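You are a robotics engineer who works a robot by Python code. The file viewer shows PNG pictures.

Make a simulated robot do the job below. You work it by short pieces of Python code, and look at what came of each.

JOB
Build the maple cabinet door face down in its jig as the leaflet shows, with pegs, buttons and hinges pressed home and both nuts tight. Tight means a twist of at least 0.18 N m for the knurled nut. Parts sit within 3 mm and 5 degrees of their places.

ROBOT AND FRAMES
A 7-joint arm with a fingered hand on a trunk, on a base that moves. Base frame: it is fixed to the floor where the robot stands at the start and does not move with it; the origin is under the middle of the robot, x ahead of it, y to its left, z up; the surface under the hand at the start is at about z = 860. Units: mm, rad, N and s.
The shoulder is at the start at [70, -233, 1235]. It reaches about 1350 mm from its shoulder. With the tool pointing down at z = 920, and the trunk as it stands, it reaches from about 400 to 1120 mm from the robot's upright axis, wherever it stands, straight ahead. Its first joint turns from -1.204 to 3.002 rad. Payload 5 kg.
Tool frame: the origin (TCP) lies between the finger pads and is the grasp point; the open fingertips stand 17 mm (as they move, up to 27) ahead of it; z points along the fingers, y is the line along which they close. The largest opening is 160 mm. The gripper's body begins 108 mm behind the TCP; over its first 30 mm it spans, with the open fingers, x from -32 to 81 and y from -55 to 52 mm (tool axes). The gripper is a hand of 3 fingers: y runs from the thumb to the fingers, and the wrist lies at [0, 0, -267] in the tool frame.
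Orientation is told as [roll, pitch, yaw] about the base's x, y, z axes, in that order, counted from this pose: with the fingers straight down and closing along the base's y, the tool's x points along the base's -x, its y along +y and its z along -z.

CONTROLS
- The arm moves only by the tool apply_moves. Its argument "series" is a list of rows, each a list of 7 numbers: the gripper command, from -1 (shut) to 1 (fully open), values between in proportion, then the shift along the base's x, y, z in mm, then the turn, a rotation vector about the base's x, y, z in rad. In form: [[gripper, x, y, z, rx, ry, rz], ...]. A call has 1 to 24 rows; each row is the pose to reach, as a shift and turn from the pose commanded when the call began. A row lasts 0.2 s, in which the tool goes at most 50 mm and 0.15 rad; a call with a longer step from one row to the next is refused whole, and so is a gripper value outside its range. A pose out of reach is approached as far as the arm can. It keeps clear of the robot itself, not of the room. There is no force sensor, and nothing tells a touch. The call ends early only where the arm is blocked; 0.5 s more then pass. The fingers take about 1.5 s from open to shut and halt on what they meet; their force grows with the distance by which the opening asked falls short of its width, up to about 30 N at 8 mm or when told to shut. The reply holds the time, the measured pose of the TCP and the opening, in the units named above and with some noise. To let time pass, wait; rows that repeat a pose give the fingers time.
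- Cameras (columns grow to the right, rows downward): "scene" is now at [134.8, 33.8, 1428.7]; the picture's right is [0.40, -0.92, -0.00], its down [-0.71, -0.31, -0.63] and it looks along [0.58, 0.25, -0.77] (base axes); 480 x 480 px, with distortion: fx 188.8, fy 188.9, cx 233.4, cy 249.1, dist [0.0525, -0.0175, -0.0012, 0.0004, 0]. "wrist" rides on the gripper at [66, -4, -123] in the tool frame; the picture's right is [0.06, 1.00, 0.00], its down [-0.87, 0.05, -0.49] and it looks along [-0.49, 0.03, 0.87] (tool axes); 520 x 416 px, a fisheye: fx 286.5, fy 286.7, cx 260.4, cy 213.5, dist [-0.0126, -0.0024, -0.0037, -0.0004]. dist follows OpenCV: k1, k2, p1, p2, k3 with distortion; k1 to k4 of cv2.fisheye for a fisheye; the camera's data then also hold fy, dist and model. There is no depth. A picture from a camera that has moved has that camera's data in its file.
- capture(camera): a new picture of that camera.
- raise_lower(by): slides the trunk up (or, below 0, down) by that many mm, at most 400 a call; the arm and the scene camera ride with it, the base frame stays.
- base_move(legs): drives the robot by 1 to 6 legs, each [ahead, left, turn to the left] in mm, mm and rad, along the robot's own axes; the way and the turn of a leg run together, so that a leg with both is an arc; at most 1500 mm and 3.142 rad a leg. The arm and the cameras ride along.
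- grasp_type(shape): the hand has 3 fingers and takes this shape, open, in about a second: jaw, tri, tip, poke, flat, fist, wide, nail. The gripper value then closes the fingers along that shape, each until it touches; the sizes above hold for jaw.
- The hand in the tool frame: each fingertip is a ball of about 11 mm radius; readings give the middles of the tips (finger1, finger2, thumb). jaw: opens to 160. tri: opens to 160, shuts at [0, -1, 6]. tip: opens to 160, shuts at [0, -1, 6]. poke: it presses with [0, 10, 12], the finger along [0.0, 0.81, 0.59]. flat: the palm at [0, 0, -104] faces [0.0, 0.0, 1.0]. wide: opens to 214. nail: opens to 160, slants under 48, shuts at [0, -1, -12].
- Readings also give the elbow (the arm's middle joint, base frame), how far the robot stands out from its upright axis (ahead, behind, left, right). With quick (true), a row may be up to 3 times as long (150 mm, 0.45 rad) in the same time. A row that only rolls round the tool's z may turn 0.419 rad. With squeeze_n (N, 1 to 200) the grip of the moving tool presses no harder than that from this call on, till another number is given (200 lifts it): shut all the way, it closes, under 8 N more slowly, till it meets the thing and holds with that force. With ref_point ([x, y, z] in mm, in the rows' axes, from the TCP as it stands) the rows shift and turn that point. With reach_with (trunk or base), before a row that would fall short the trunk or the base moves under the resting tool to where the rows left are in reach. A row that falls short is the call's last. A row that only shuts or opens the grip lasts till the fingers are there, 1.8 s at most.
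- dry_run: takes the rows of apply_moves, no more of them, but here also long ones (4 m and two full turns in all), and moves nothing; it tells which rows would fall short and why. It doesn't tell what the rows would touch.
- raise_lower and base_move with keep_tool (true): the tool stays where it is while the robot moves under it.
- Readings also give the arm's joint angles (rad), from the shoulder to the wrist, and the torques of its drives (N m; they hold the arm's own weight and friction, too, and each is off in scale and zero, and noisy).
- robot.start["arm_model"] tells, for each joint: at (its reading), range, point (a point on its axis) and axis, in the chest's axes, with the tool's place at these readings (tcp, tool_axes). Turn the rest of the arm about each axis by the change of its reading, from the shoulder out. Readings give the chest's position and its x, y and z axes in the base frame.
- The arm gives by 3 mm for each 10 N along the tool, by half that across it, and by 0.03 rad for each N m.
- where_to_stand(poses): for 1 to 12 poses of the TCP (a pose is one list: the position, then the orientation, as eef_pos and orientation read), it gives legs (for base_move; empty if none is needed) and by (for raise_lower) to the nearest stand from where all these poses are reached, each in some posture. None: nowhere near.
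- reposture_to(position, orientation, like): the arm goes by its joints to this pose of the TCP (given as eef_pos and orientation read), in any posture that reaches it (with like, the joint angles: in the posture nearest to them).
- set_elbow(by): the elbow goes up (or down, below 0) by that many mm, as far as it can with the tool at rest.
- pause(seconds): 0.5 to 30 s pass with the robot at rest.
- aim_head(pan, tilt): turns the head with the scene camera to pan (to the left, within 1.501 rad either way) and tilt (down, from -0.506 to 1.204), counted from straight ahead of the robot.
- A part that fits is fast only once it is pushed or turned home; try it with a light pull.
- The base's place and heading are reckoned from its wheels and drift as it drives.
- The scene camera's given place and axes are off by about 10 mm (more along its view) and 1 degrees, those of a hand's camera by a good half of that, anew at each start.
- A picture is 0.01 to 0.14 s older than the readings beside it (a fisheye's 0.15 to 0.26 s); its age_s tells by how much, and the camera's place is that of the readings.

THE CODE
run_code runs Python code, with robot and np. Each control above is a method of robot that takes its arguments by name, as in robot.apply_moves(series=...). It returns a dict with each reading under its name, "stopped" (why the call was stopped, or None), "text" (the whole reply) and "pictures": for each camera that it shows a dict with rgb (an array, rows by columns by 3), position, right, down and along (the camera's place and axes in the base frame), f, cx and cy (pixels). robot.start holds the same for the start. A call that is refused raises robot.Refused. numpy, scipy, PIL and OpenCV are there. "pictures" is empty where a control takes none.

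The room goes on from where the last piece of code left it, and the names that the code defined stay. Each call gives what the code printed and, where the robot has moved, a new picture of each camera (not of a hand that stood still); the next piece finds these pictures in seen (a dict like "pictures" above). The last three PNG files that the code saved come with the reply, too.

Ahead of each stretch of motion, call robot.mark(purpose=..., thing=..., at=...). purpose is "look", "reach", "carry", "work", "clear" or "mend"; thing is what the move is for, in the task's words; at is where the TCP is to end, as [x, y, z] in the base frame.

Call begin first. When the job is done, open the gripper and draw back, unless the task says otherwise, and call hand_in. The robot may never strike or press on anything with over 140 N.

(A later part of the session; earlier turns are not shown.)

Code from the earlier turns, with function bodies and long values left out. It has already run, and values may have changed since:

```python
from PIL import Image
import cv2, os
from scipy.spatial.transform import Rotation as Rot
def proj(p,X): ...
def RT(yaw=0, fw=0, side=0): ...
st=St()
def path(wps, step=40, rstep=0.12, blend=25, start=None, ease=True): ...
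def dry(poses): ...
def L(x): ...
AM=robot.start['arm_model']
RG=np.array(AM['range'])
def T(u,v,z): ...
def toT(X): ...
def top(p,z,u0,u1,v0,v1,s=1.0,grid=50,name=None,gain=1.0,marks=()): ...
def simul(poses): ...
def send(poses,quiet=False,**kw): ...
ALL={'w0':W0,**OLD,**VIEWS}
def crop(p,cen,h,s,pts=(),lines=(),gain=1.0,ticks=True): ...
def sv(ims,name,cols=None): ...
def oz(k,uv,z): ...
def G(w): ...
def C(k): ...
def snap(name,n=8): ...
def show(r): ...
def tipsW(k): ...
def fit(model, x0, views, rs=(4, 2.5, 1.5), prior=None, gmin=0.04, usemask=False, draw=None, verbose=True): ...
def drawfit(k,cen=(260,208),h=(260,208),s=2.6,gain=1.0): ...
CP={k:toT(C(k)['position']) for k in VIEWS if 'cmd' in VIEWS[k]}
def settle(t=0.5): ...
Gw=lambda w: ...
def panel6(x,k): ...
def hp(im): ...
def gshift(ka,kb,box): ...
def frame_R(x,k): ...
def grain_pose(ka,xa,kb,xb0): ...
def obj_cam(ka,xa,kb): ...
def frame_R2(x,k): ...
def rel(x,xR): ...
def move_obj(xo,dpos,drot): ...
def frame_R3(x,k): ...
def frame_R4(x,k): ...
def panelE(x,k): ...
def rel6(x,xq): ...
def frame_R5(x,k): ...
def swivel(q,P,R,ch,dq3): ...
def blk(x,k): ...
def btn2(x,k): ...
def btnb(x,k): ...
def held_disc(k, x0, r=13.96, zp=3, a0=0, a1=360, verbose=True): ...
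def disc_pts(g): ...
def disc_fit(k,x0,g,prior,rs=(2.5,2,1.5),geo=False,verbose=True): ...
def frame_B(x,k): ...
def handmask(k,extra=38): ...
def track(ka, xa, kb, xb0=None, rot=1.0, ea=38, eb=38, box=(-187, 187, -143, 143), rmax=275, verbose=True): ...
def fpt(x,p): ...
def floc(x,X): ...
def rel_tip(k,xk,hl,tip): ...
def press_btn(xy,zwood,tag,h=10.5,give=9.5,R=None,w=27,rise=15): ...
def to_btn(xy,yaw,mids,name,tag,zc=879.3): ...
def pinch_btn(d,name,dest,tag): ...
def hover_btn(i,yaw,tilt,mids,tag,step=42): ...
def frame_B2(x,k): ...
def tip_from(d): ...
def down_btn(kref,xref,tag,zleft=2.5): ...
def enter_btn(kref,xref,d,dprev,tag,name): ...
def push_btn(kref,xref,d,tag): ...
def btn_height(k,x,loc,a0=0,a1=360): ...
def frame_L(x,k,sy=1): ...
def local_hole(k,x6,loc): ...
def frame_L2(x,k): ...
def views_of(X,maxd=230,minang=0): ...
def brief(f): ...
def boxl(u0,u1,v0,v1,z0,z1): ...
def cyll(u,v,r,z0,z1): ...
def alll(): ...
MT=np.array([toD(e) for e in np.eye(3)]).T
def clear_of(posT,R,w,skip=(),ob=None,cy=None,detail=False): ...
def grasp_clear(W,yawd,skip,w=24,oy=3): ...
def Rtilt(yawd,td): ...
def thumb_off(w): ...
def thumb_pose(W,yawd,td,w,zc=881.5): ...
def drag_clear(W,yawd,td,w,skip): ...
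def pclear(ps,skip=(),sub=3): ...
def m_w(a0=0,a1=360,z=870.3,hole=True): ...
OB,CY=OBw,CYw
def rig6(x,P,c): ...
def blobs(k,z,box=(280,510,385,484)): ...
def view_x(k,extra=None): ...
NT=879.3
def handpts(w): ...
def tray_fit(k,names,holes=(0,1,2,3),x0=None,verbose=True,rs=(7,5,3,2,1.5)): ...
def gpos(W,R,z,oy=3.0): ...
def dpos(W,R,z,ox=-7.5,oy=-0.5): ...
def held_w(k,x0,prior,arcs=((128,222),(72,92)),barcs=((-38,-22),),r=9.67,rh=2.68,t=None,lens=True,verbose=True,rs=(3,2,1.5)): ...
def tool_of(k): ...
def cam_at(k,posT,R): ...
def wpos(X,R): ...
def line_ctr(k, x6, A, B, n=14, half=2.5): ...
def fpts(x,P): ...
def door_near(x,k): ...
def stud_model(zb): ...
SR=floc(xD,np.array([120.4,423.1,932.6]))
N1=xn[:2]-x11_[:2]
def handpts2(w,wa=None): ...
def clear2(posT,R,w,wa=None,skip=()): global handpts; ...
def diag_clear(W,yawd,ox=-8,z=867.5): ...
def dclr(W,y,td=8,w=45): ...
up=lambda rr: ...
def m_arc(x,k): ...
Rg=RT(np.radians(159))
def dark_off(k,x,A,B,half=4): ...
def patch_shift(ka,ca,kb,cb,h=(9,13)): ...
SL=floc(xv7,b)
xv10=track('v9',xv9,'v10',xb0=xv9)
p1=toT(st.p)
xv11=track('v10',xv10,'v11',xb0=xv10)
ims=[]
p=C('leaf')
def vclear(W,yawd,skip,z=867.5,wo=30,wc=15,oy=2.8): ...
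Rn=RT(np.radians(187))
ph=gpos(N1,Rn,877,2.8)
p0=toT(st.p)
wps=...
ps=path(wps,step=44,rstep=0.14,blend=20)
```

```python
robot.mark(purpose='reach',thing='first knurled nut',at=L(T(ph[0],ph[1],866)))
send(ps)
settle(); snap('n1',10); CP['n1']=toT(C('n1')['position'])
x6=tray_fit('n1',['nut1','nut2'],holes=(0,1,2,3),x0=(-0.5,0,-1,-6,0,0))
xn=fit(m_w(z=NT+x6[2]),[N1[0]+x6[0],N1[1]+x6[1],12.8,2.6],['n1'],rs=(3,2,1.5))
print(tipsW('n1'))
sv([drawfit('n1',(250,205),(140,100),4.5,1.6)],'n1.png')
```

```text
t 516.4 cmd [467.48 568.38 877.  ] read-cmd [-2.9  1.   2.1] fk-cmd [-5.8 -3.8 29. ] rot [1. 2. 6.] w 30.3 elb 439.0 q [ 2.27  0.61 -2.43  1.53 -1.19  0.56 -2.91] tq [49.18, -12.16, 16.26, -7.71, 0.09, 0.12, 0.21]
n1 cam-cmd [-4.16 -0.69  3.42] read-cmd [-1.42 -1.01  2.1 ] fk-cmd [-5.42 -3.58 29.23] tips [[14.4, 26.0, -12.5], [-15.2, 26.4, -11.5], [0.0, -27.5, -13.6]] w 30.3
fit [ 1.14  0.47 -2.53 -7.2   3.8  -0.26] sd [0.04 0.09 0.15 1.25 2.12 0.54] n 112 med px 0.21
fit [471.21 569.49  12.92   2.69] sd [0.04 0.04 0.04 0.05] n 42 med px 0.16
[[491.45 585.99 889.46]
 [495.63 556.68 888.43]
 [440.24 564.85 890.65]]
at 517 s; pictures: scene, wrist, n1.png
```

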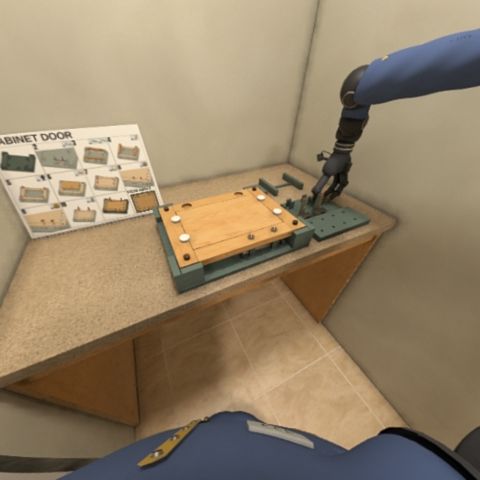

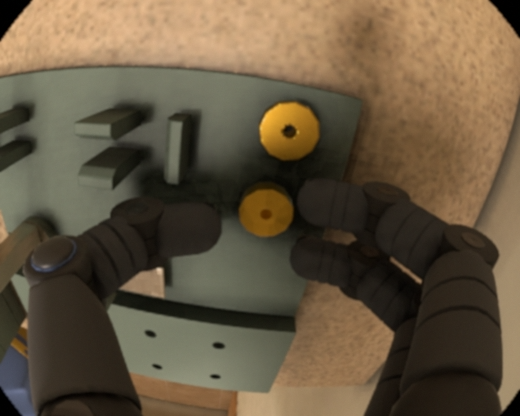

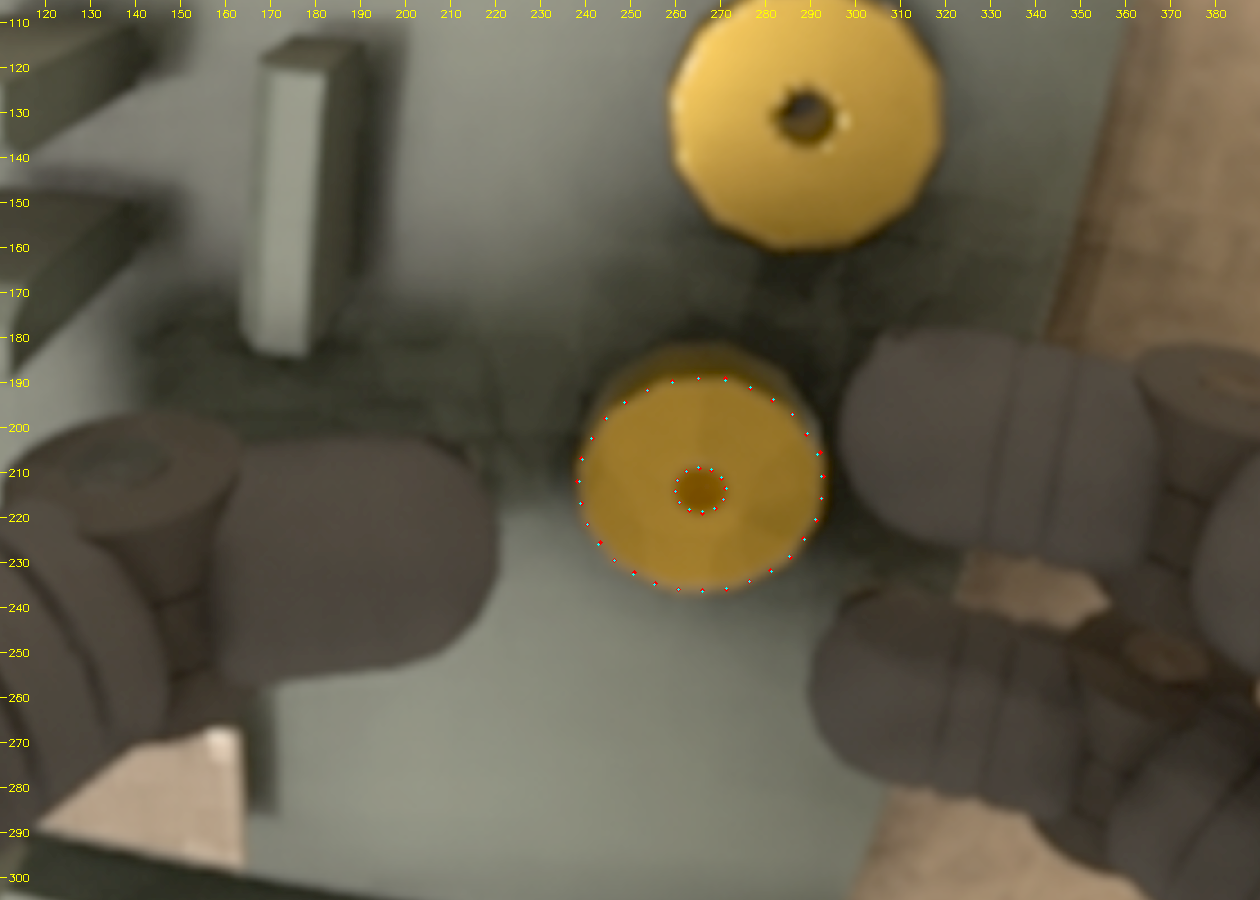

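```python
pg=gpos(xn[:2],Rn,864.6,2.8)
send([(T(*(pg+[0,0,4])),Rn,G(30)),(T(*pg),Rn,G(29))],quiet=True); show(st.last)
send([(T(*pg),Rn,G(9))]*3,squeeze_n=12)
settle(); snap('n2',10); CP['n2']=toT(C('n2')['position'])
x2=tray_fit('n2',['nut2'],holes=(0,1,2,3),x0=(1,0.5,-2.5,-7,3,0))
def held_n(k,x0,prior,arcs=((-35,12),(140,215)),r=12.85,rh=2.68,verbose=True,rs=(3,2,1.5),side=True):
    P0t,Rt=tool_of(k)
    def m(x,kk):
        Rw=Rot.from_rotvec([x[3]*1e-3,x[4]*1e-3,0]).as_matrix()
        P=[];Tn=[]
        def arc(rr,dz,a0,a1,n):
            for a in np.radians(np.linspace(a0,a1,n)):
                P.append(np.array(x[:3])+Rw@np.array([rr*np.cos(a),rr*np.sin(a),dz])); Tn.append(Rw@np.array([-np.sin(a),np.cos(a),0]))
        for a0,a1 in arcs: arc(r,0,a0,a1,max(3,int((a1-a0)/5)))
        arc(rh,0,0,345,24)
        if side: arc(r,x[5],-30,5,7)
        P=np.array(P);Tn=np.array(Tn)
        return P0t+P@Rt.T,Tn@Rt.T,np.zeros(len(P))
    return fit(m,x0,[k],rs=rs,prior=prior,gmin=0.015,verbose=verbose)
z2=864.6-(NT+x2[2]); print(z2)
xn2=held_n('n2',[0,2.8,z2,0,0,10.5],(3,3,0.05,5,5,2),rs=(5,3,2,1.5)); im1=drawfit('n2',(263,226),42,9,2.0)
robot.mark(purpose='carry',thing='first knurled nut',at=L(T(120.4,423,945)))
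send([(T(*(pg+[0,0,z])),Rn,G(9)) for z in (4,11,21)])
settle(); snap('n3',12); CP['n3']=toT(C('n3')['position'])
xn3=held_n('n3',xn2,(3,3,0.05,100,100,0.05)); im2=drawfit('n3',(263,226),42,9,2.0)
sv([im1,im2],'n3.png')
```

```text
t 517.8 cmd [468.43 569.15 864.6 ] read-cmd [-2.2  0.2  2.3] fk-cmd [-4.7 -4.  28.5] rot [1. 2. 6.] w 30.2 elb 444.0 q [ 2.25  0.62 -2.43  1.53 -1.18  0.55 -2.9 ] tq [48.37, -12.89, 15.65, -7.62, 0.15, 0.21, 0.14]
t 519.1 cmd [468.43 569.15 864.6 ] read-cmd [-1.9  0.4  1.8] fk-cmd [-4.8 -3.7 28.5] rot [1. 2. 6.] w 16.7 elb 444.0 q [ 2.25  0.62 -2.43  1.53 -1.18  0.55 -2.9 ] tq [49.59, -12.16, 16.37, -7.27, 0.05, 0.32, 0.2]
n2 cam-cmd [-3.73 -1.13  1.54] read-cmd [-2.    0.43  2.  ] fk-cmd [-4.82 -3.73 28.54] tips [[14.6, 19.1, -11.6], [-15.1, 16.6, -12.8], [0.0, -18.7, -14.1]] w 15.7
fit [ 0.21  0.39 -1.99 -6.7   1.52 -1.17] sd [0.05 0.1  0.19 1.53 2.04 0.58] n 84 med px 0.21
-12.705452492986524
fit [  0.19   3.45 -12.71   0.94  -6.32   9.21] sd [0.05 0.04 0.05 4.97 5.47 0.19] n 52 med px 0.12
t 520.5 cmd [468.43 569.15 885.6 ] read-cmd [-2.9 -1.   0.5] fk-cmd [-5.  -3.9 27.3] rot [1. 2. 4.] w 16.0 elb 435.0 q [ 2.28  0.61 -2.44  1.52 -1.19  0.58 -2.91] tq [48.77, -13.15, 15.71, -8.03, -0.09, 0.21, 0.18]
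n3 cam-cmd [-4.21  0.75 -0.45] read-cmd [-2.85 -1.07  0.6 ] fk-cmd [-4.97 -3.92 27.35] tips [[14.6, 19.1, -11.6], [-16.1, 17.5, -12.1], [0.0, -18.7, -14.1]] w 16.0
fit [  0.4    3.62 -12.71 -17.34   3.3    9.21] sd [ 0.05  0.05  0.05 18.87  6.94  0.05] n 51 med px 0.22
at 521 s; pictures: scene, wrist, n3.png
```

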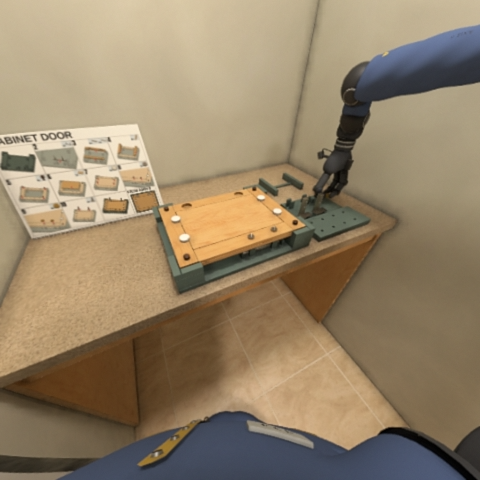

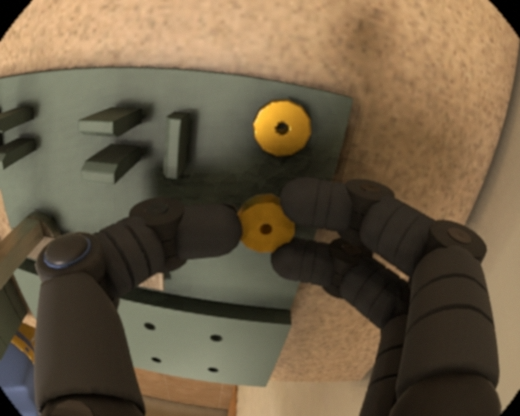

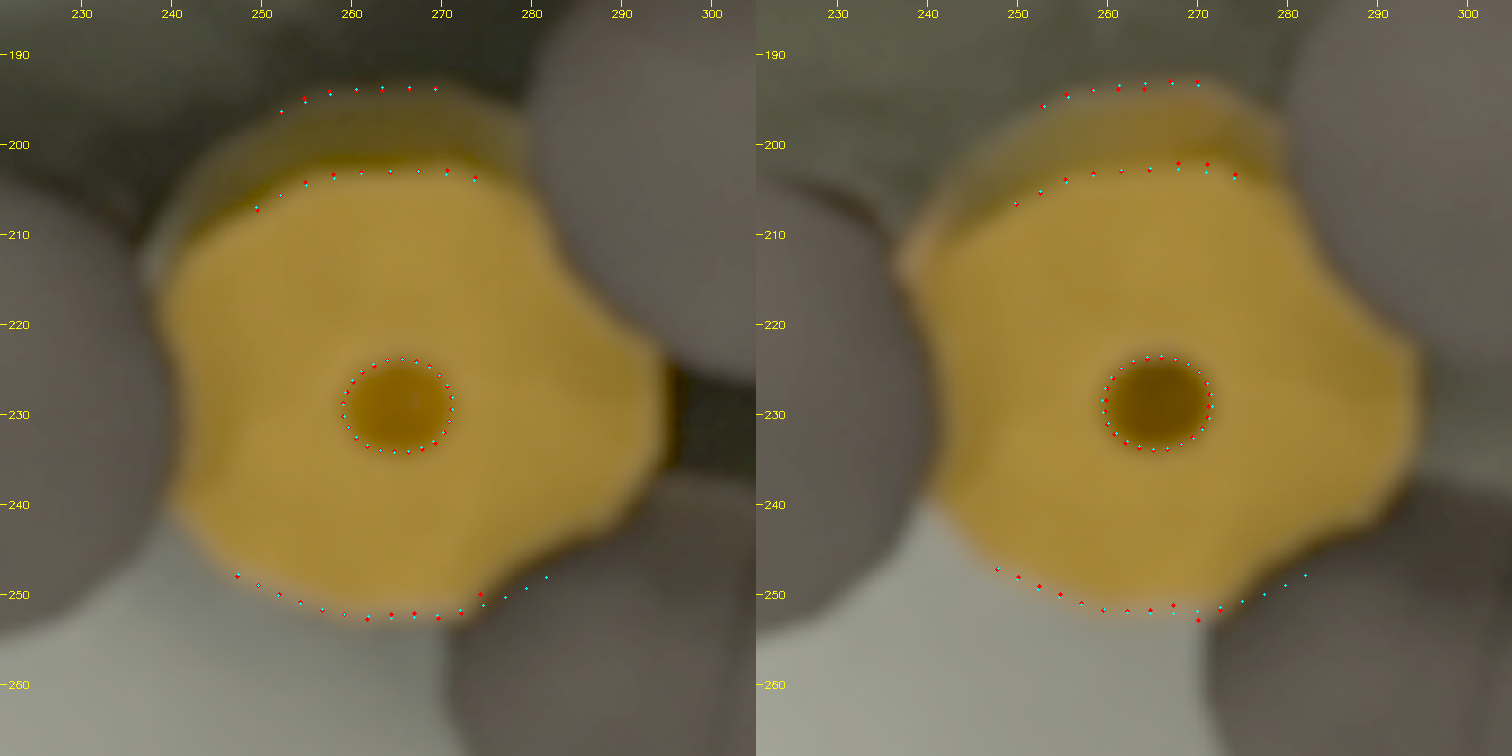

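```python
NH=np.array([-0.3,3.5,-1.7])
def npos(X,R,off=(0,0,0)): return np.array(X,float)-MT@R@(NH+np.array(off,float))
Rs=RT(np.radians(229))
ph=npos((120.6,423.0,948),Rs,(9,0,20))
p0=toT(st.p); g=G(9)
wps=[(T(p0[0],p0[1],945),Rn,g),(T(p0[0]-35,p0[1]-15,977),RT(np.radians(189)),g),(T(ph[0]+45,ph[1]+18,978),RT(np.radians(222)),g),(T(*ph),Rs,g)]
ps=path(wps,step=42,rstep=0.14,blend=20)
print(len(ps),pclear(ps,('nut1',)))
print([round(simul(ps[:i])[0][6],2) for i in range(1,len(ps)+1)], simul(ps))
```

```text
12 (np.float64(15.1), 'arm2', 'th1', 0)
[np.float64(-2.93), np.float64(-2.96), np.float64(-2.95), np.float64(-2.94), np.float64(-2.93), np.float64(-2.92), np.float64(-2.91), np.float64(-2.9), np.float64(-2.89), np.float64(-2.87), np.float64(-2.86), np.float64(-2.86)] (array([ 2.51,  0.57, -2.13,  2.21, -1.12,  0.62, -2.86]), np.float64(434.8183600085057), np.float64(0.005351872314381854))
at 521 s; pictures: none, as the robot has not moved
```

```python
wps=[(T(p0[0],p0[1],945),RT(np.radians(185)),g),(T(p0[0]-35,p0[1]-15,977),RT(np.radians(185)),g),(T(ph[0]+45,ph[1]+18,978),RT(np.radians(221)),g),(T(*ph),Rs,g)]
ps=path(wps,step=42,rstep=0.14,blend=20)
send(ps)
settle(); snap('n4',12); CP['n4']=toT(C('n4')['position'])
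xn4=held_n('n4',xn3,(3,3,0.05,100,100,0.05))
sv([crop(C('n4'),(263,205),(45,55),9,gain=1.4),drawfit('n4',(263,205),(45,55),9,1.4)],'n4.png')
sv([top(C('n4'),933,-150,230,385,600,s=4,grid=20)],'n4t.png')
```

```text
t 523.9 cmd [124.87 414.65 966.3 ] read-cmd [-0.9  0.2  0.8] fk-cmd [-2.7 -2.4 26.8] rot [-0.  1.  2.] w 15.2 elb 385.0 q [ 2.51  0.57 -2.13  2.21 -1.12  0.62 -2.86] tq [34.42, -8.03, 14.43, -8.73, 0.02, 0.11, 0.22]
n4 cam-cmd [-1.92 -1.12  1.45] read-cmd [-1.15  0.13  0.6 ] fk-cmd [-2.53 -2.63 25.85] tips [[14.6, 19.1, -11.6], [-15.4, 17.0, -13.4], [0.0, -18.7, -14.1]] w 15.2
fit [  0.4    3.56 -12.7   27.15  10.34   9.19] sd [ 0.05  0.05  0.05 19.99  6.4   0.06] n 48 med px 0.16
at 524 s; pictures: scene, wrist, n4.png, n4t.png
```

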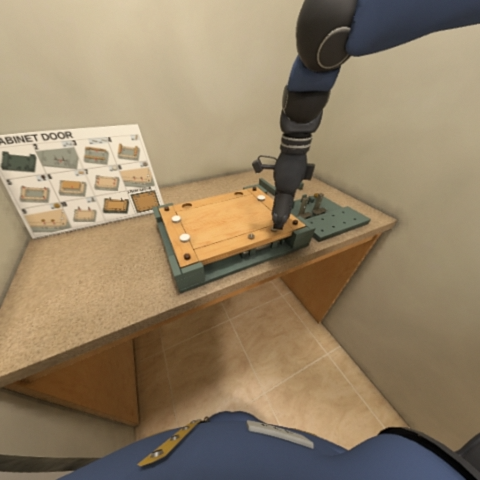

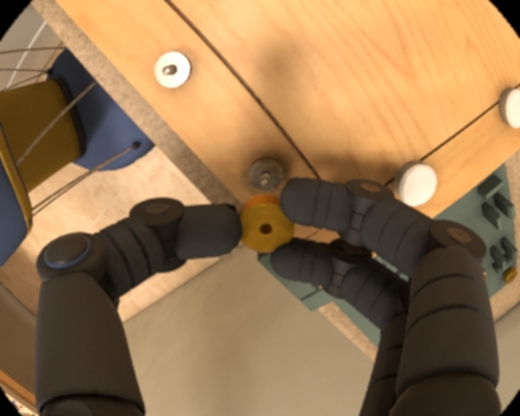

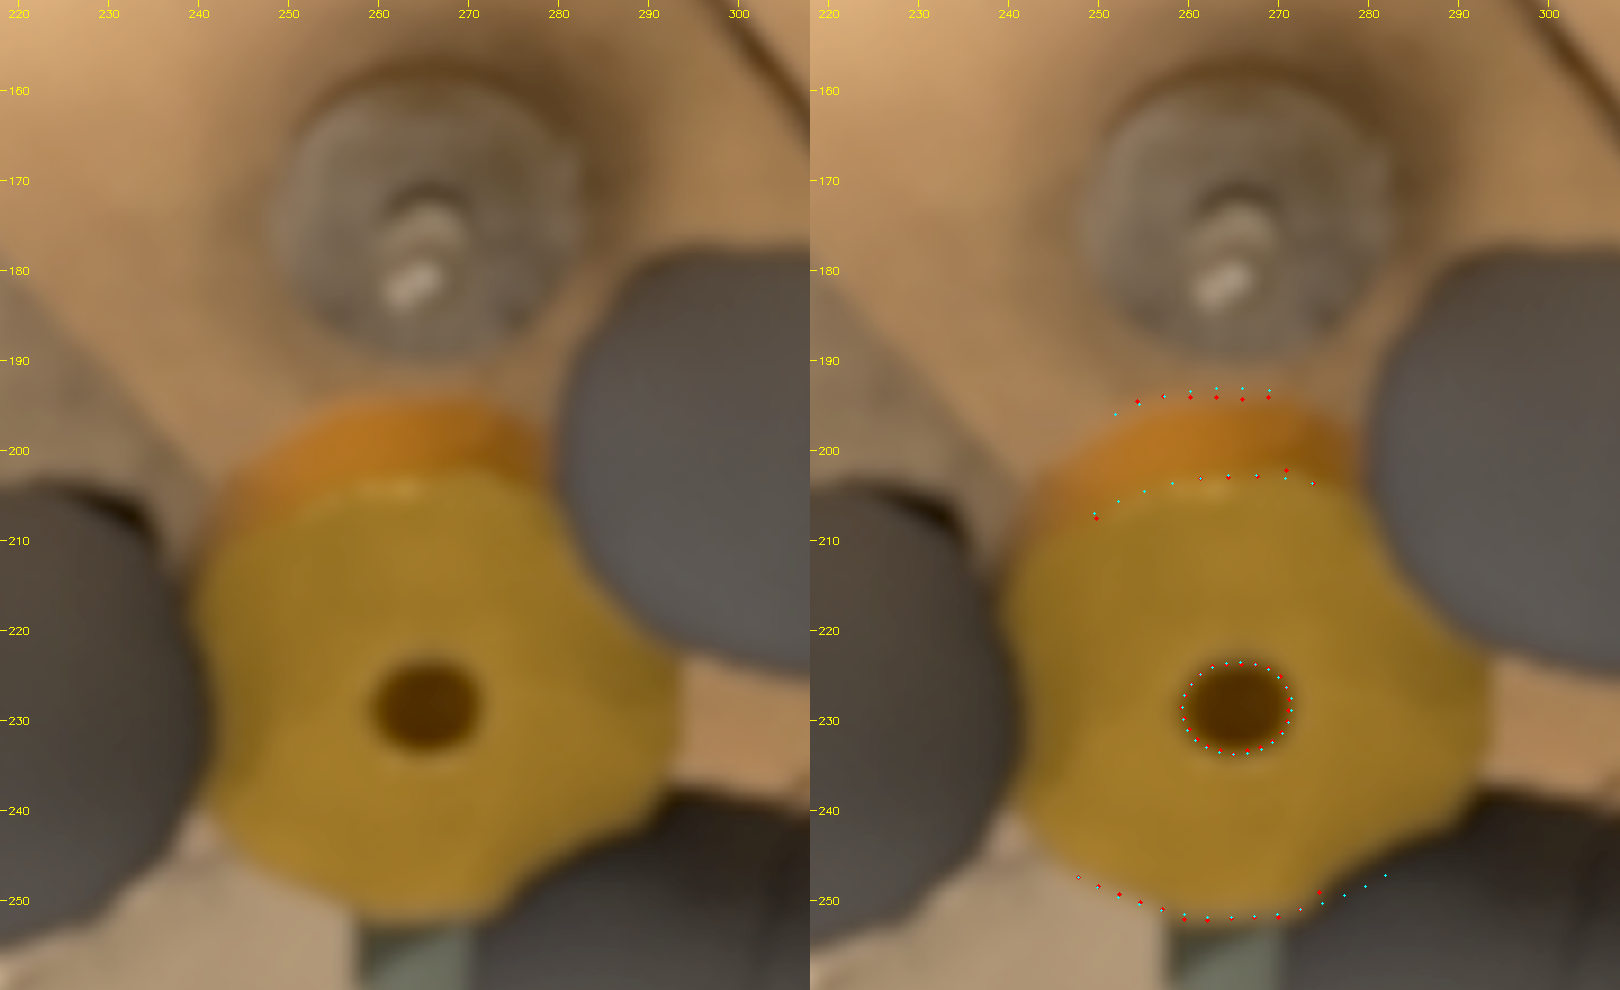

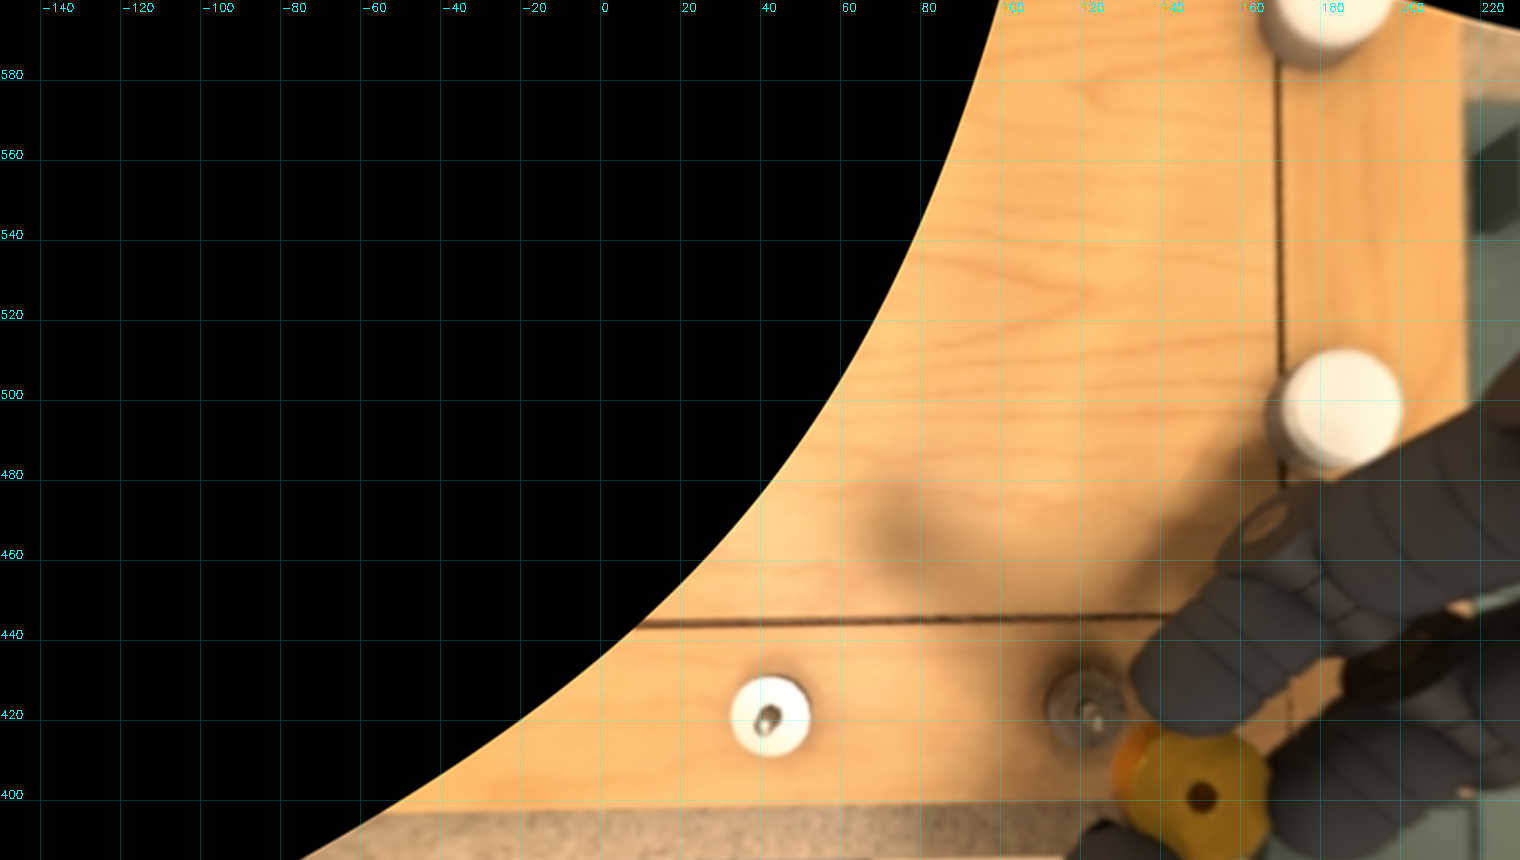

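```python
def wash_fit(k,X,z):
    return fit(m_w(z=z,hole=False),[X[0],X[1],9.7,2.6],[k],rs=(4,3,2,1.5),prior=(5,5,2,0.1),verbose=False,gmin=0.01)
# washers' own places in the door frame, from the previous picture
WLl=floc(xv11,np.r_[wash_fit('v11',fpt(xv11,SL),fpt(xv11,SL)[2]+4.1)[:2],fpt(xv11,SL)[2]+4.1]); WRl=floc(xv11,np.r_[wash_fit('v11',fpt(xv11,SR),fpt(xv11,SR)[2]+4.1)[:2],fpt(xv11,SR)[2]+4.1]); print(WLl,WRl)
LN=[((10,-99.2,0),(60,-99.2,0)),((65,-99.2,0),(110,-99.2,0)),((143.6,-30,0),(143.6,25,0))]
print('ref',[round(dark_off('v11',xv11,*l),2) for l in LN[:2]],round(dark_off('v11',xv11,(143.6,-95,0),(143.6,-72,0)),2))
for z in (932,933,934):
    x=np.array([25.8,543.6,z,0,0,17.5])
    wl=wash_fit('n4',fpt(x,SL),z+4.1); wr=wash_fit('n4',fpt(x,SR),z+4.1)
    print(z,[round(dark_off('n4',x,*l),2) for l in LN],floc(x,np.r_[wl[:2],z]).round(2),wl[2].round(2),floc(x,np.r_[wr[:2],z]).round(2),wr[2].round(2),'tip',floc(x,oz('n4',(264.3,181.7),z+12.6)).round(2))
xn4d=track('v11',xv11,'n4',xb0=np.array([25.8,543.6,933,0,0,17.5]))
```

```text
[  15.71 -122.12    4.1 ] [  92.9  -121.86    4.1 ]
ref [np.float64(-0.15), np.float64(-0.27)] -0.27
932 [np.float64(-0.57), np.float64(-0.58), np.float64(-1.11)] [  15.28 -122.32    0.  ] 9.66 [  92.98 -122.23    0.  ] 9.53 tip [  92.82 -123.06   12.6 ]
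933 [np.float64(-0.49), np.float64(-0.51), np.float64(-0.46)] [  15.48 -122.09    0.  ] 9.59 [  92.63 -121.99    0.  ] 9.5 tip [  92.48 -122.8    12.6 ]
934 [np.float64(-0.41), np.float64(-0.43), np.float64(0.2)] [  15.68 -121.85    0.  ] 9.53 [  92.34 -121.76    0.  ] 9.41 tip [  92.14 -122.55   12.6 ]
track [ 25.63 543.28 934.64  22.97   2.36  17.34] n 14281 med 0.85 rms 15.22
at 524 s; pictures: none, as the robot has not moved
```

```python
xn4d=np.array([25.8,543.6,933.2,0,0,17.5]); SRn=np.array([92.4,-122.72,0])
NH=np.array([-0.6,3.45,-1.6])
Xs=fpt(xn4d,SRn+[0,0,15]); pt=npos(Xs,Rs,(0,0,2.0)); p0=toT(st.p); g=G(9)
send([(T(*(p0*0.45+pt*0.55+[0,0,1.5])),Rs,g),(T(*(pt+[0,0,2.5])),Rs,g),(T(*pt),Rs,g)])
settle(); snap('n5',12); CP['n5']=toT(C('n5')['position'])
xn5d=track('n4',xn4d,'n5',xb0=xn4d)
xn5=held_n('n5',xn4,(3,3,0.05,100,100,0.05))
P0t,Rt=tool_of('n5'); tip=Rt.T@(fpt(xn5d,SRn+[0,0,15])-P0t); print('tip in tool',tip,'rel',tip-NH)
Xs=fpt(xn5d,SRn)
sv([crop(C('n5'),(263,215),(45,45),9,gain=1.5),crop(C('n5'),(263,215),(45,45),9,gain=1.5,lines=cyll(Xs[0],Xs[1],2.4,Xs[2],Xs[2]+12.6)+cyll(Xs[0],Xs[1],9.7,Xs[2],Xs[2]+4.1))],'n5.png')
```

```text
t 525.6 cmd [117.62 420.31 948.6 ] read-cmd [-2.4  0.  -0.2] fk-cmd [-4.2 -2.9 25.8] rot [-2.  3.  2.] w 15.2 elb 382.0 q [ 2.48  0.56 -2.12  2.22 -1.1   0.58 -2.83] tq [35.15, -7.53, 14.81, -8.46, 0.01, 0.05, 0.23]
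n5 cam-cmd [-4.47 -0.    1.2 ] read-cmd [-2.3   0.11  0.  ] fk-cmd [-4.21 -2.88 25.81] tips [[14.6, 19.1, -11.6], [-15.4, 17.0, -13.4], [0.0, -18.7, -14.1]] w 15.2
track [ 27.07 543.06 932.59   1.    -1.26  17.87] n 28483 med 0.45 rms 8.03
fit [  0.47   3.59 -12.7    5.62   5.1    9.18] sd [ 0.05  0.04  0.05 18.55  6.74  0.05] n 50 med px 0.14
tip in tool [-1.92  3.9   1.01] rel [-1.32  0.45  2.61]
at 526 s; pictures: scene, wrist, n5.png
```

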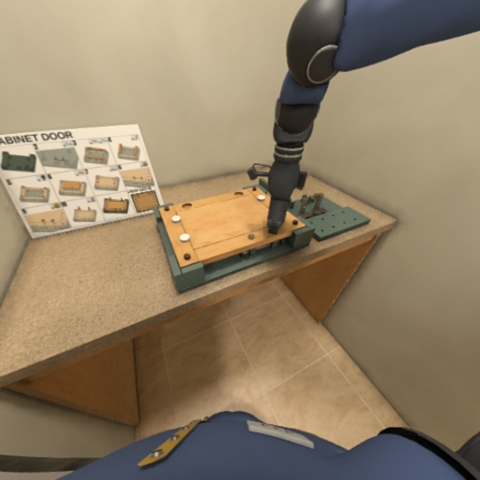

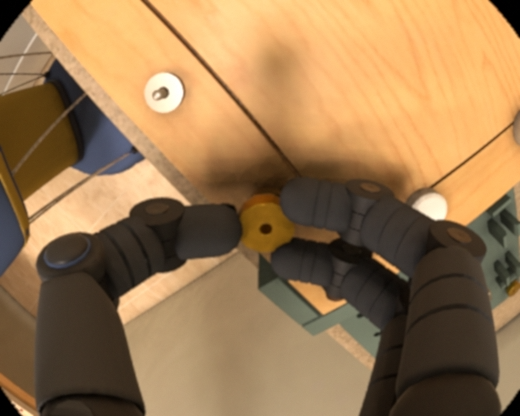

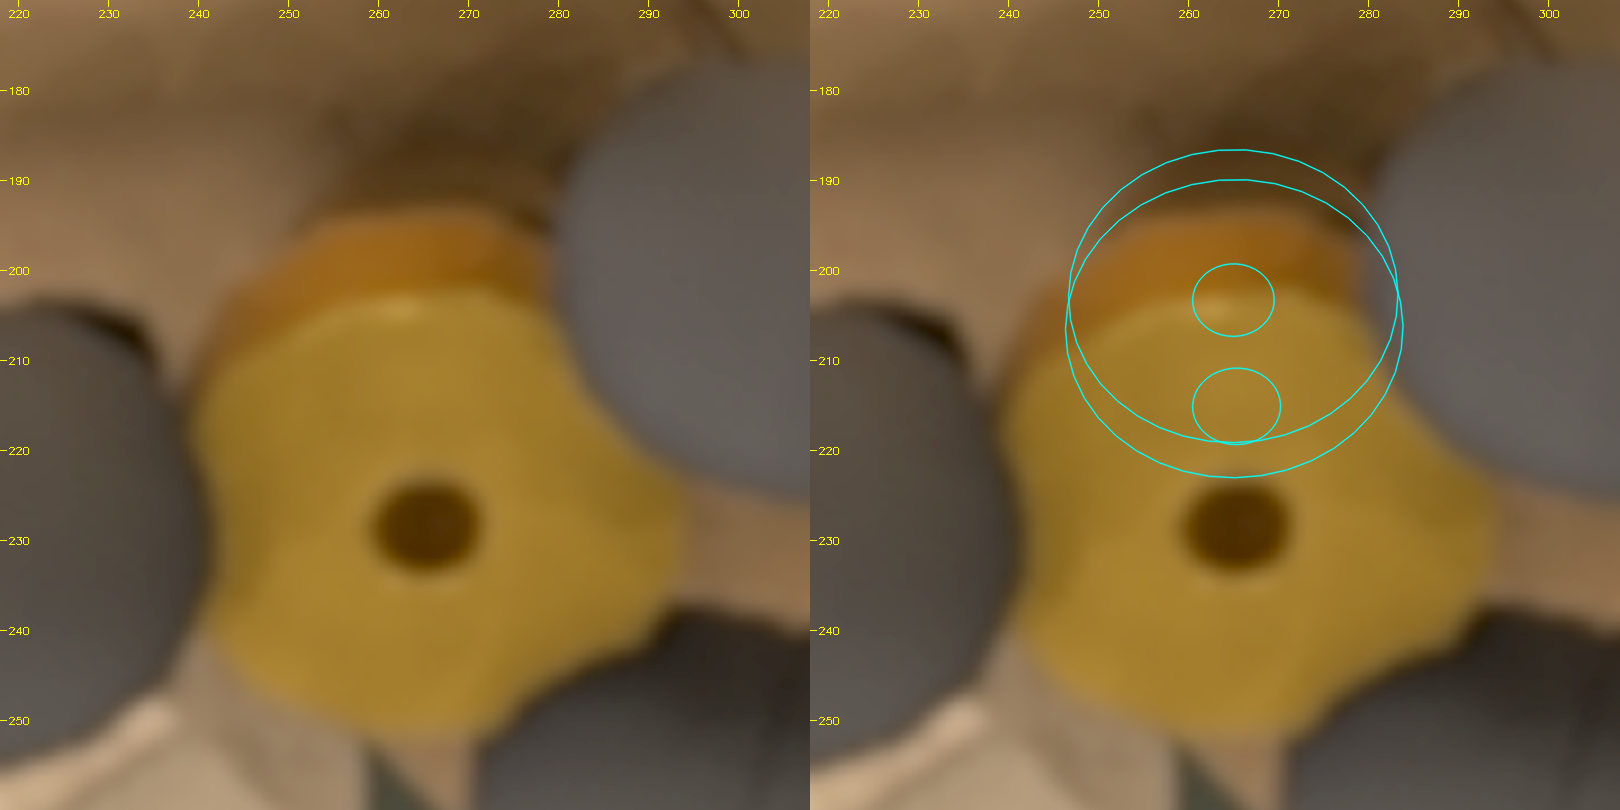

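```python
d=Rt@np.array([-1.2,0.45,0]); p0=toT(st.p); g=G(9)
send([(T(*(p0+d+[0,0,-z])),Rs,g) for z in (1.0,4,7.2)])
def nut_state(k,kref,xref,xh,S_):
    settle(); snap(k,12); CP[k]=toT(C(k)['position'])
    xd=track(kref,xref,k,xb0=xref)
    xh2=held_n(k,xh,(3,3,0.05,100,100,0.05))
    P0t,Rt=tool_of(k); tip=Rt.T@(fpt(xd,S_+[0,0,15])-P0t); print('tip in tool',tip.round(2),'rel',(tip-NH).round(2))
    return xd,xh2,Rt,tip
xn6d,xn6,Rt,tip=nut_state('n6','n5',xn5d,xn5,SRn)
sv([crop(C('n6'),(263,218),(45,45),9,gain=1.6),drawfit('n6',(263,218),(45,45),9,1.6)],'n6.png')
```

```text
t 527.2 cmd [118.82 419.86 941.4 ] read-cmd [-2.3  0.7 -0.3] fk-cmd [-3.1 -2.5 25.1] rot [-2.  3.  2.] w 15.2 elb 384.0 q [ 2.47  0.56 -2.13  2.23 -1.09  0.57 -2.83] tq [35.42, -8.14, 15.1, -8.44, 0.1, 0.27, 0.26]
n6 cam-cmd [-3.1   0.22  0.45] read-cmd [-2.45  0.82  0.  ] fk-cmd [-3.09 -2.49 25.11] tips [[14.6, 19.1, -11.6], [-15.4, 17.0, -13.4], [0.0, -18.7, -14.1]] w 15.2
track [ 26.17 543.11 933.27   2.07  -3.06  18.1 ] n 28158 med 0.35 rms 9.82
fit [  0.37   3.59 -12.7   -4.18   0.5    9.18] sd [ 0.05  0.05  0.05 20.78  6.64  0.05] n 51 med px 0.2
tip in tool [-0.    2.91 -6.9 ] rel [ 0.6  -0.54 -5.3 ]
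at 528 s; pictures: scene, wrist, n6.png
```

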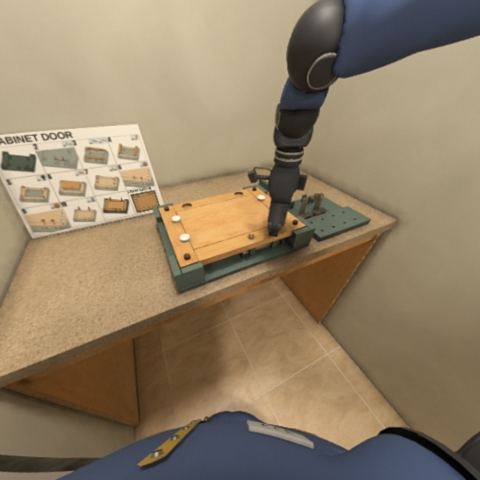

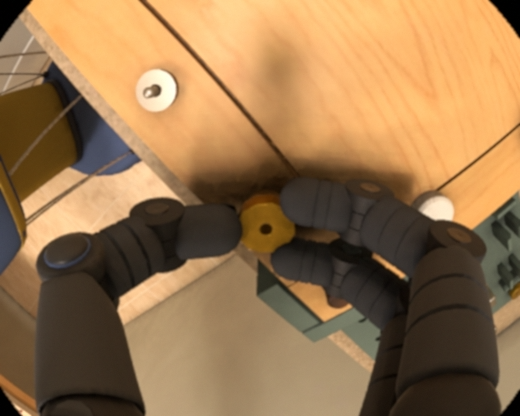

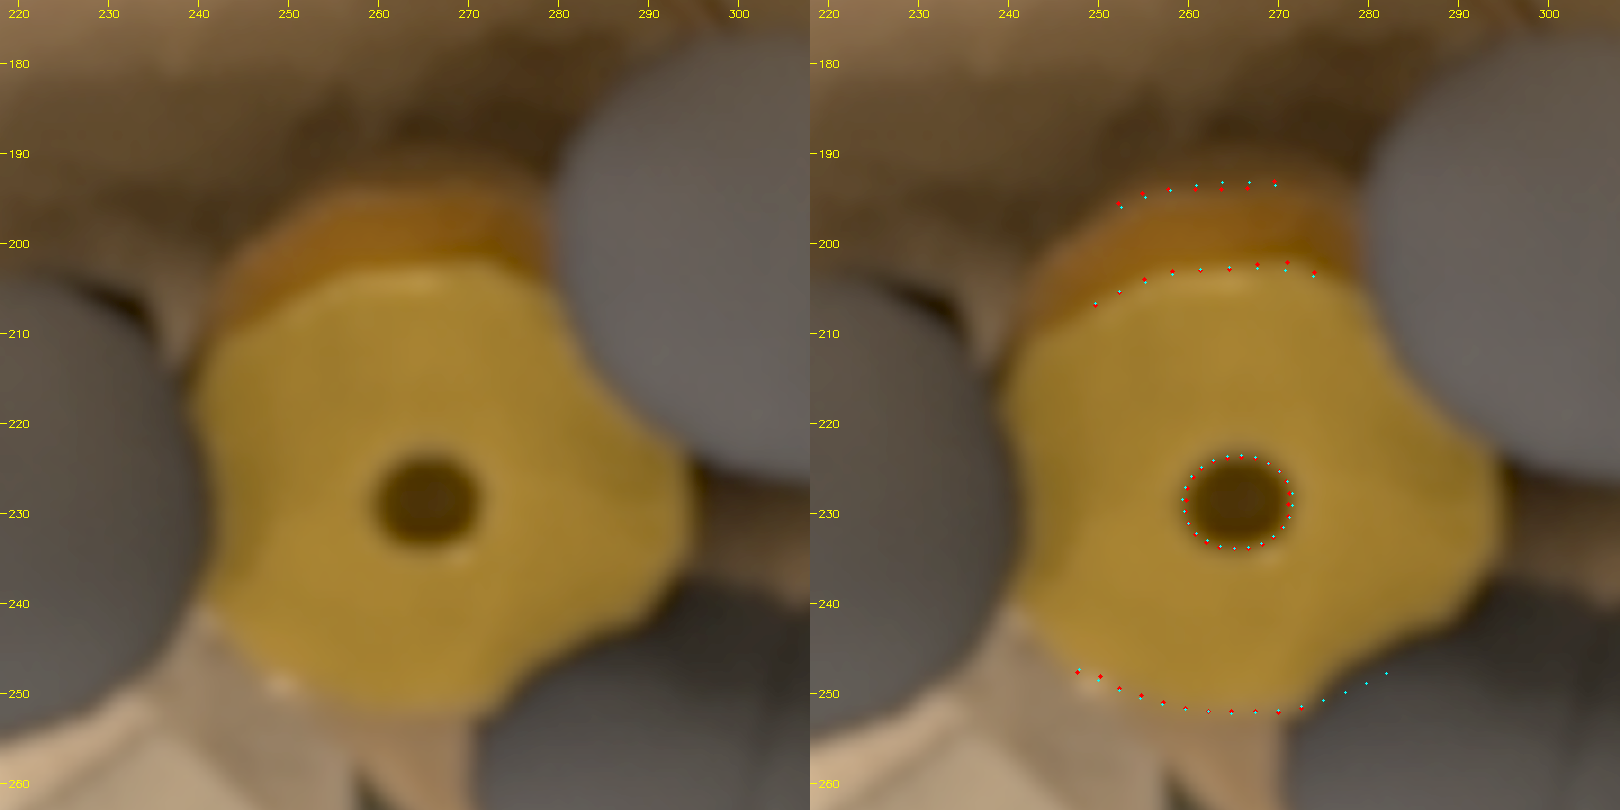

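```python
d=Rt@np.array([0.3,-0.3,0]); p0=toT(st.p); g=G(9)
robot.mark(purpose='work',thing='first knurled nut (screw it on)',at=L(T(*(p0+[0,0,-5.6]))))
send([(T(*(p0+d+[0,0,-z])),Rs,g) for z in (1.6,3.2)])
xn7d,xn7,Rt,tip=nut_state('n7','n6',xn6d,xn6,SRn)
sv([crop(C('n7'),(263,218),(45,45),9,gain=1.6),drawfit('n7',(263,218),(45,45),9,1.6)],'n7.png')
```

```text
t 528.3 cmd [118.39 419.83 938.2 ] read-cmd [-1.   0.2  2.1] fk-cmd [-2.4 -2.3 26.3] rot [-0.  1.  2.] w 15.0 elb 385.0 q [ 2.47  0.56 -2.13  2.23 -1.09  0.56 -2.83] tq [34.19, -8.26, 15.35, -8.04, 1.34, 0.17, 0.2]
n7 cam-cmd [-1.31  0.59  1.79] read-cmd [-0.99  0.17  2.1 ] fk-cmd [-2.42 -2.32 26.27] tips [[15.3, 17.7, -13.4], [-15.4, 16.5, -11.8], [0.0, -18.7, -14.1]] w 15.1
track [ 25.36 542.85 932.21   3.4   -2.65  20.1 ] n 26853 med 0.25 rms 10.12
fit [ -0.17   3.52 -12.71   1.79  11.68   9.21] sd [ 0.05  0.05  0.05 18.26  6.13  0.06] n 52 med px 0.18
tip in tool [ 0.06  2.77 -8.84] rel [ 0.66 -0.68 -7.24]
at 529 s; pictures: scene, wrist, n7.png
```

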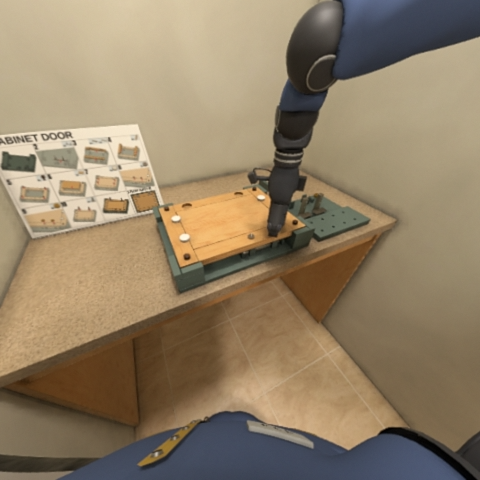

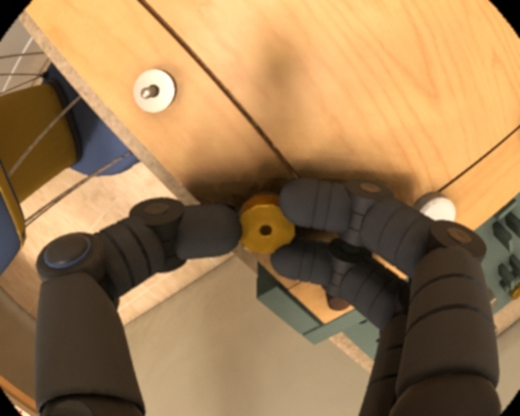

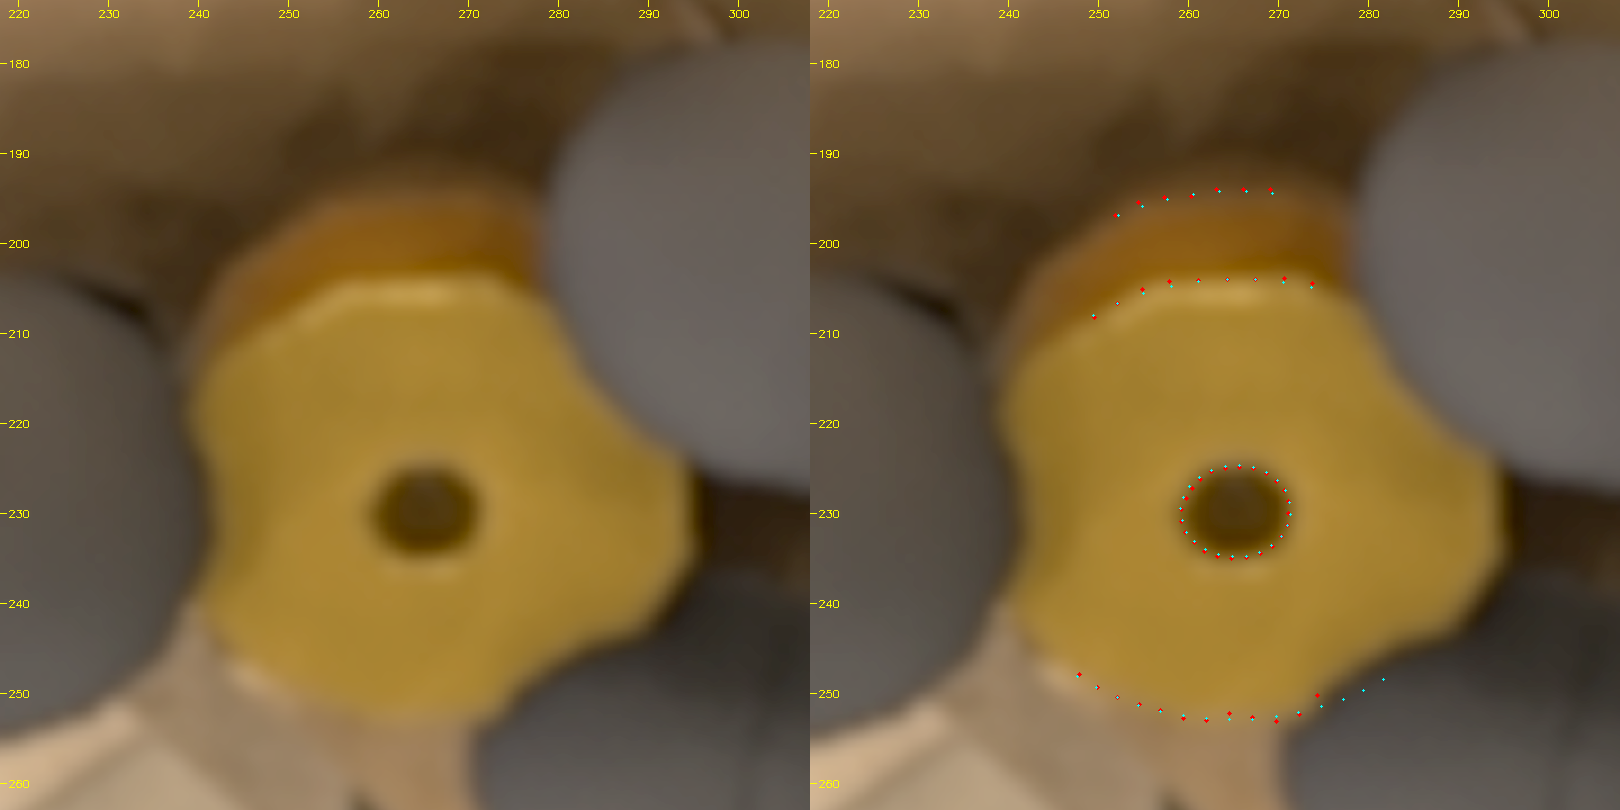

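```python
def turn(ctr,yaw0,yaw1,z0,z1,g,off=(-0.2,3.3),step=0.40,pre=(),post=(),**kw):
    tot=np.radians(yaw1-yaw0); n=int(np.ceil(abs(tot)/step+1.0))
    wts=np.ones(n); wts[0]=wts[-1]=0.5; ts=np.cumsum(wts)/wts.sum()
    pb=st.p.copy(); rows=[]
    def row(t,gg,z=None):
        R=RT(np.radians(yaw0)+tot*t); zz=z0+(z1-z0)*t if z is None else z
        p=T(*(np.array([ctr[0],ctr[1],zz])-(MT@R@np.array([off[0],off[1],0]))*[1,1,0]))
        return [gg,*(p-pb),0,0,tot*t],p,R
    for gg,z in pre: rows.append(row(0,gg,z))
    for t in ts: rows.append(row(t,g))
    for gg,z in post: rows.append(row(1,gg,z))
    r=robot.apply_moves(series=[[float(v) for v in q[0]] for q in rows],**kw)
    st.last=r; st.p=rows[-1][1]; st.R=rows[-1][2]; st.g=rows[-1][0][0]
    if r['stopped']: print('STOPPED',r['text'])
    show(r); return r
print(np.round(Rot.from_matrix(st.R@Rs.T).as_rotvec(),5))
ctrR=(toT(st.p)+MT@Rs@np.array([-0.2,3.3,0]))[:2]; print(ctrR)
print(robot.dry_run(series=[[G(9),0,0,0,0,0,-a] for a in (1,2,3,4,5,5.7)])['text'])
try:
    r=turn(ctrR,229,-98,938.2,936.8,G(7),squeeze_n=20)
    settle(); snap('n8',12); CP['n8']=toT(C('n8')['position'])
    xn8=held_n('n8',xn7,(3,3,0.05,100,100,0.05))
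    sv([crop(C('n8'),(263,218),(45,45),9,gain=1.6),drawfit('n8',(263,218),(45,45),9,1.6)],'n8.png')
except robot.Refused as e: print('refused',e)
```

```text
[0. 0. 0.]
[120.71 422.19]
every row is in reach
fingertips at the last pose, as now bent (base frame): [[445.0, 48.0, 952.0], [450.0, 18.0, 951.0], [412.0, 26.0, 953.0]]
t 532.6 cmd [120.05 418.95 936.8 ] read-cmd [-1.5 -0.3  1.4] fk-cmd [-3.2 -2.6 25.4] rot [ 2.  5. -6.] w 14.9 elb 425.0 q [ 2.32  0.62 -1.94  2.23 -1.27  0.53  2.86] tq [35.82, -8.42, 16.89, -7.02, 1.23, 0.34, -0.01]
n8 cam-cmd [-2.11 -1.22  1.79] read-cmd [-1.6  -0.17  1.4 ] fk-cmd [-2.91 -2.66 25.49] tips [[15.3, 17.7, -13.4], [-14.3, 15.8, -13.4], [-0.1, -18.9, -14.1]] w 14.9
fit [ -0.5    3.4  -12.72  34.75   9.71   9.25] sd [ 0.05  0.05  0.05 20.69  6.79  0.07] n 51 med px 0.24
at 533 s; pictures: scene, wrist, n8.png
```

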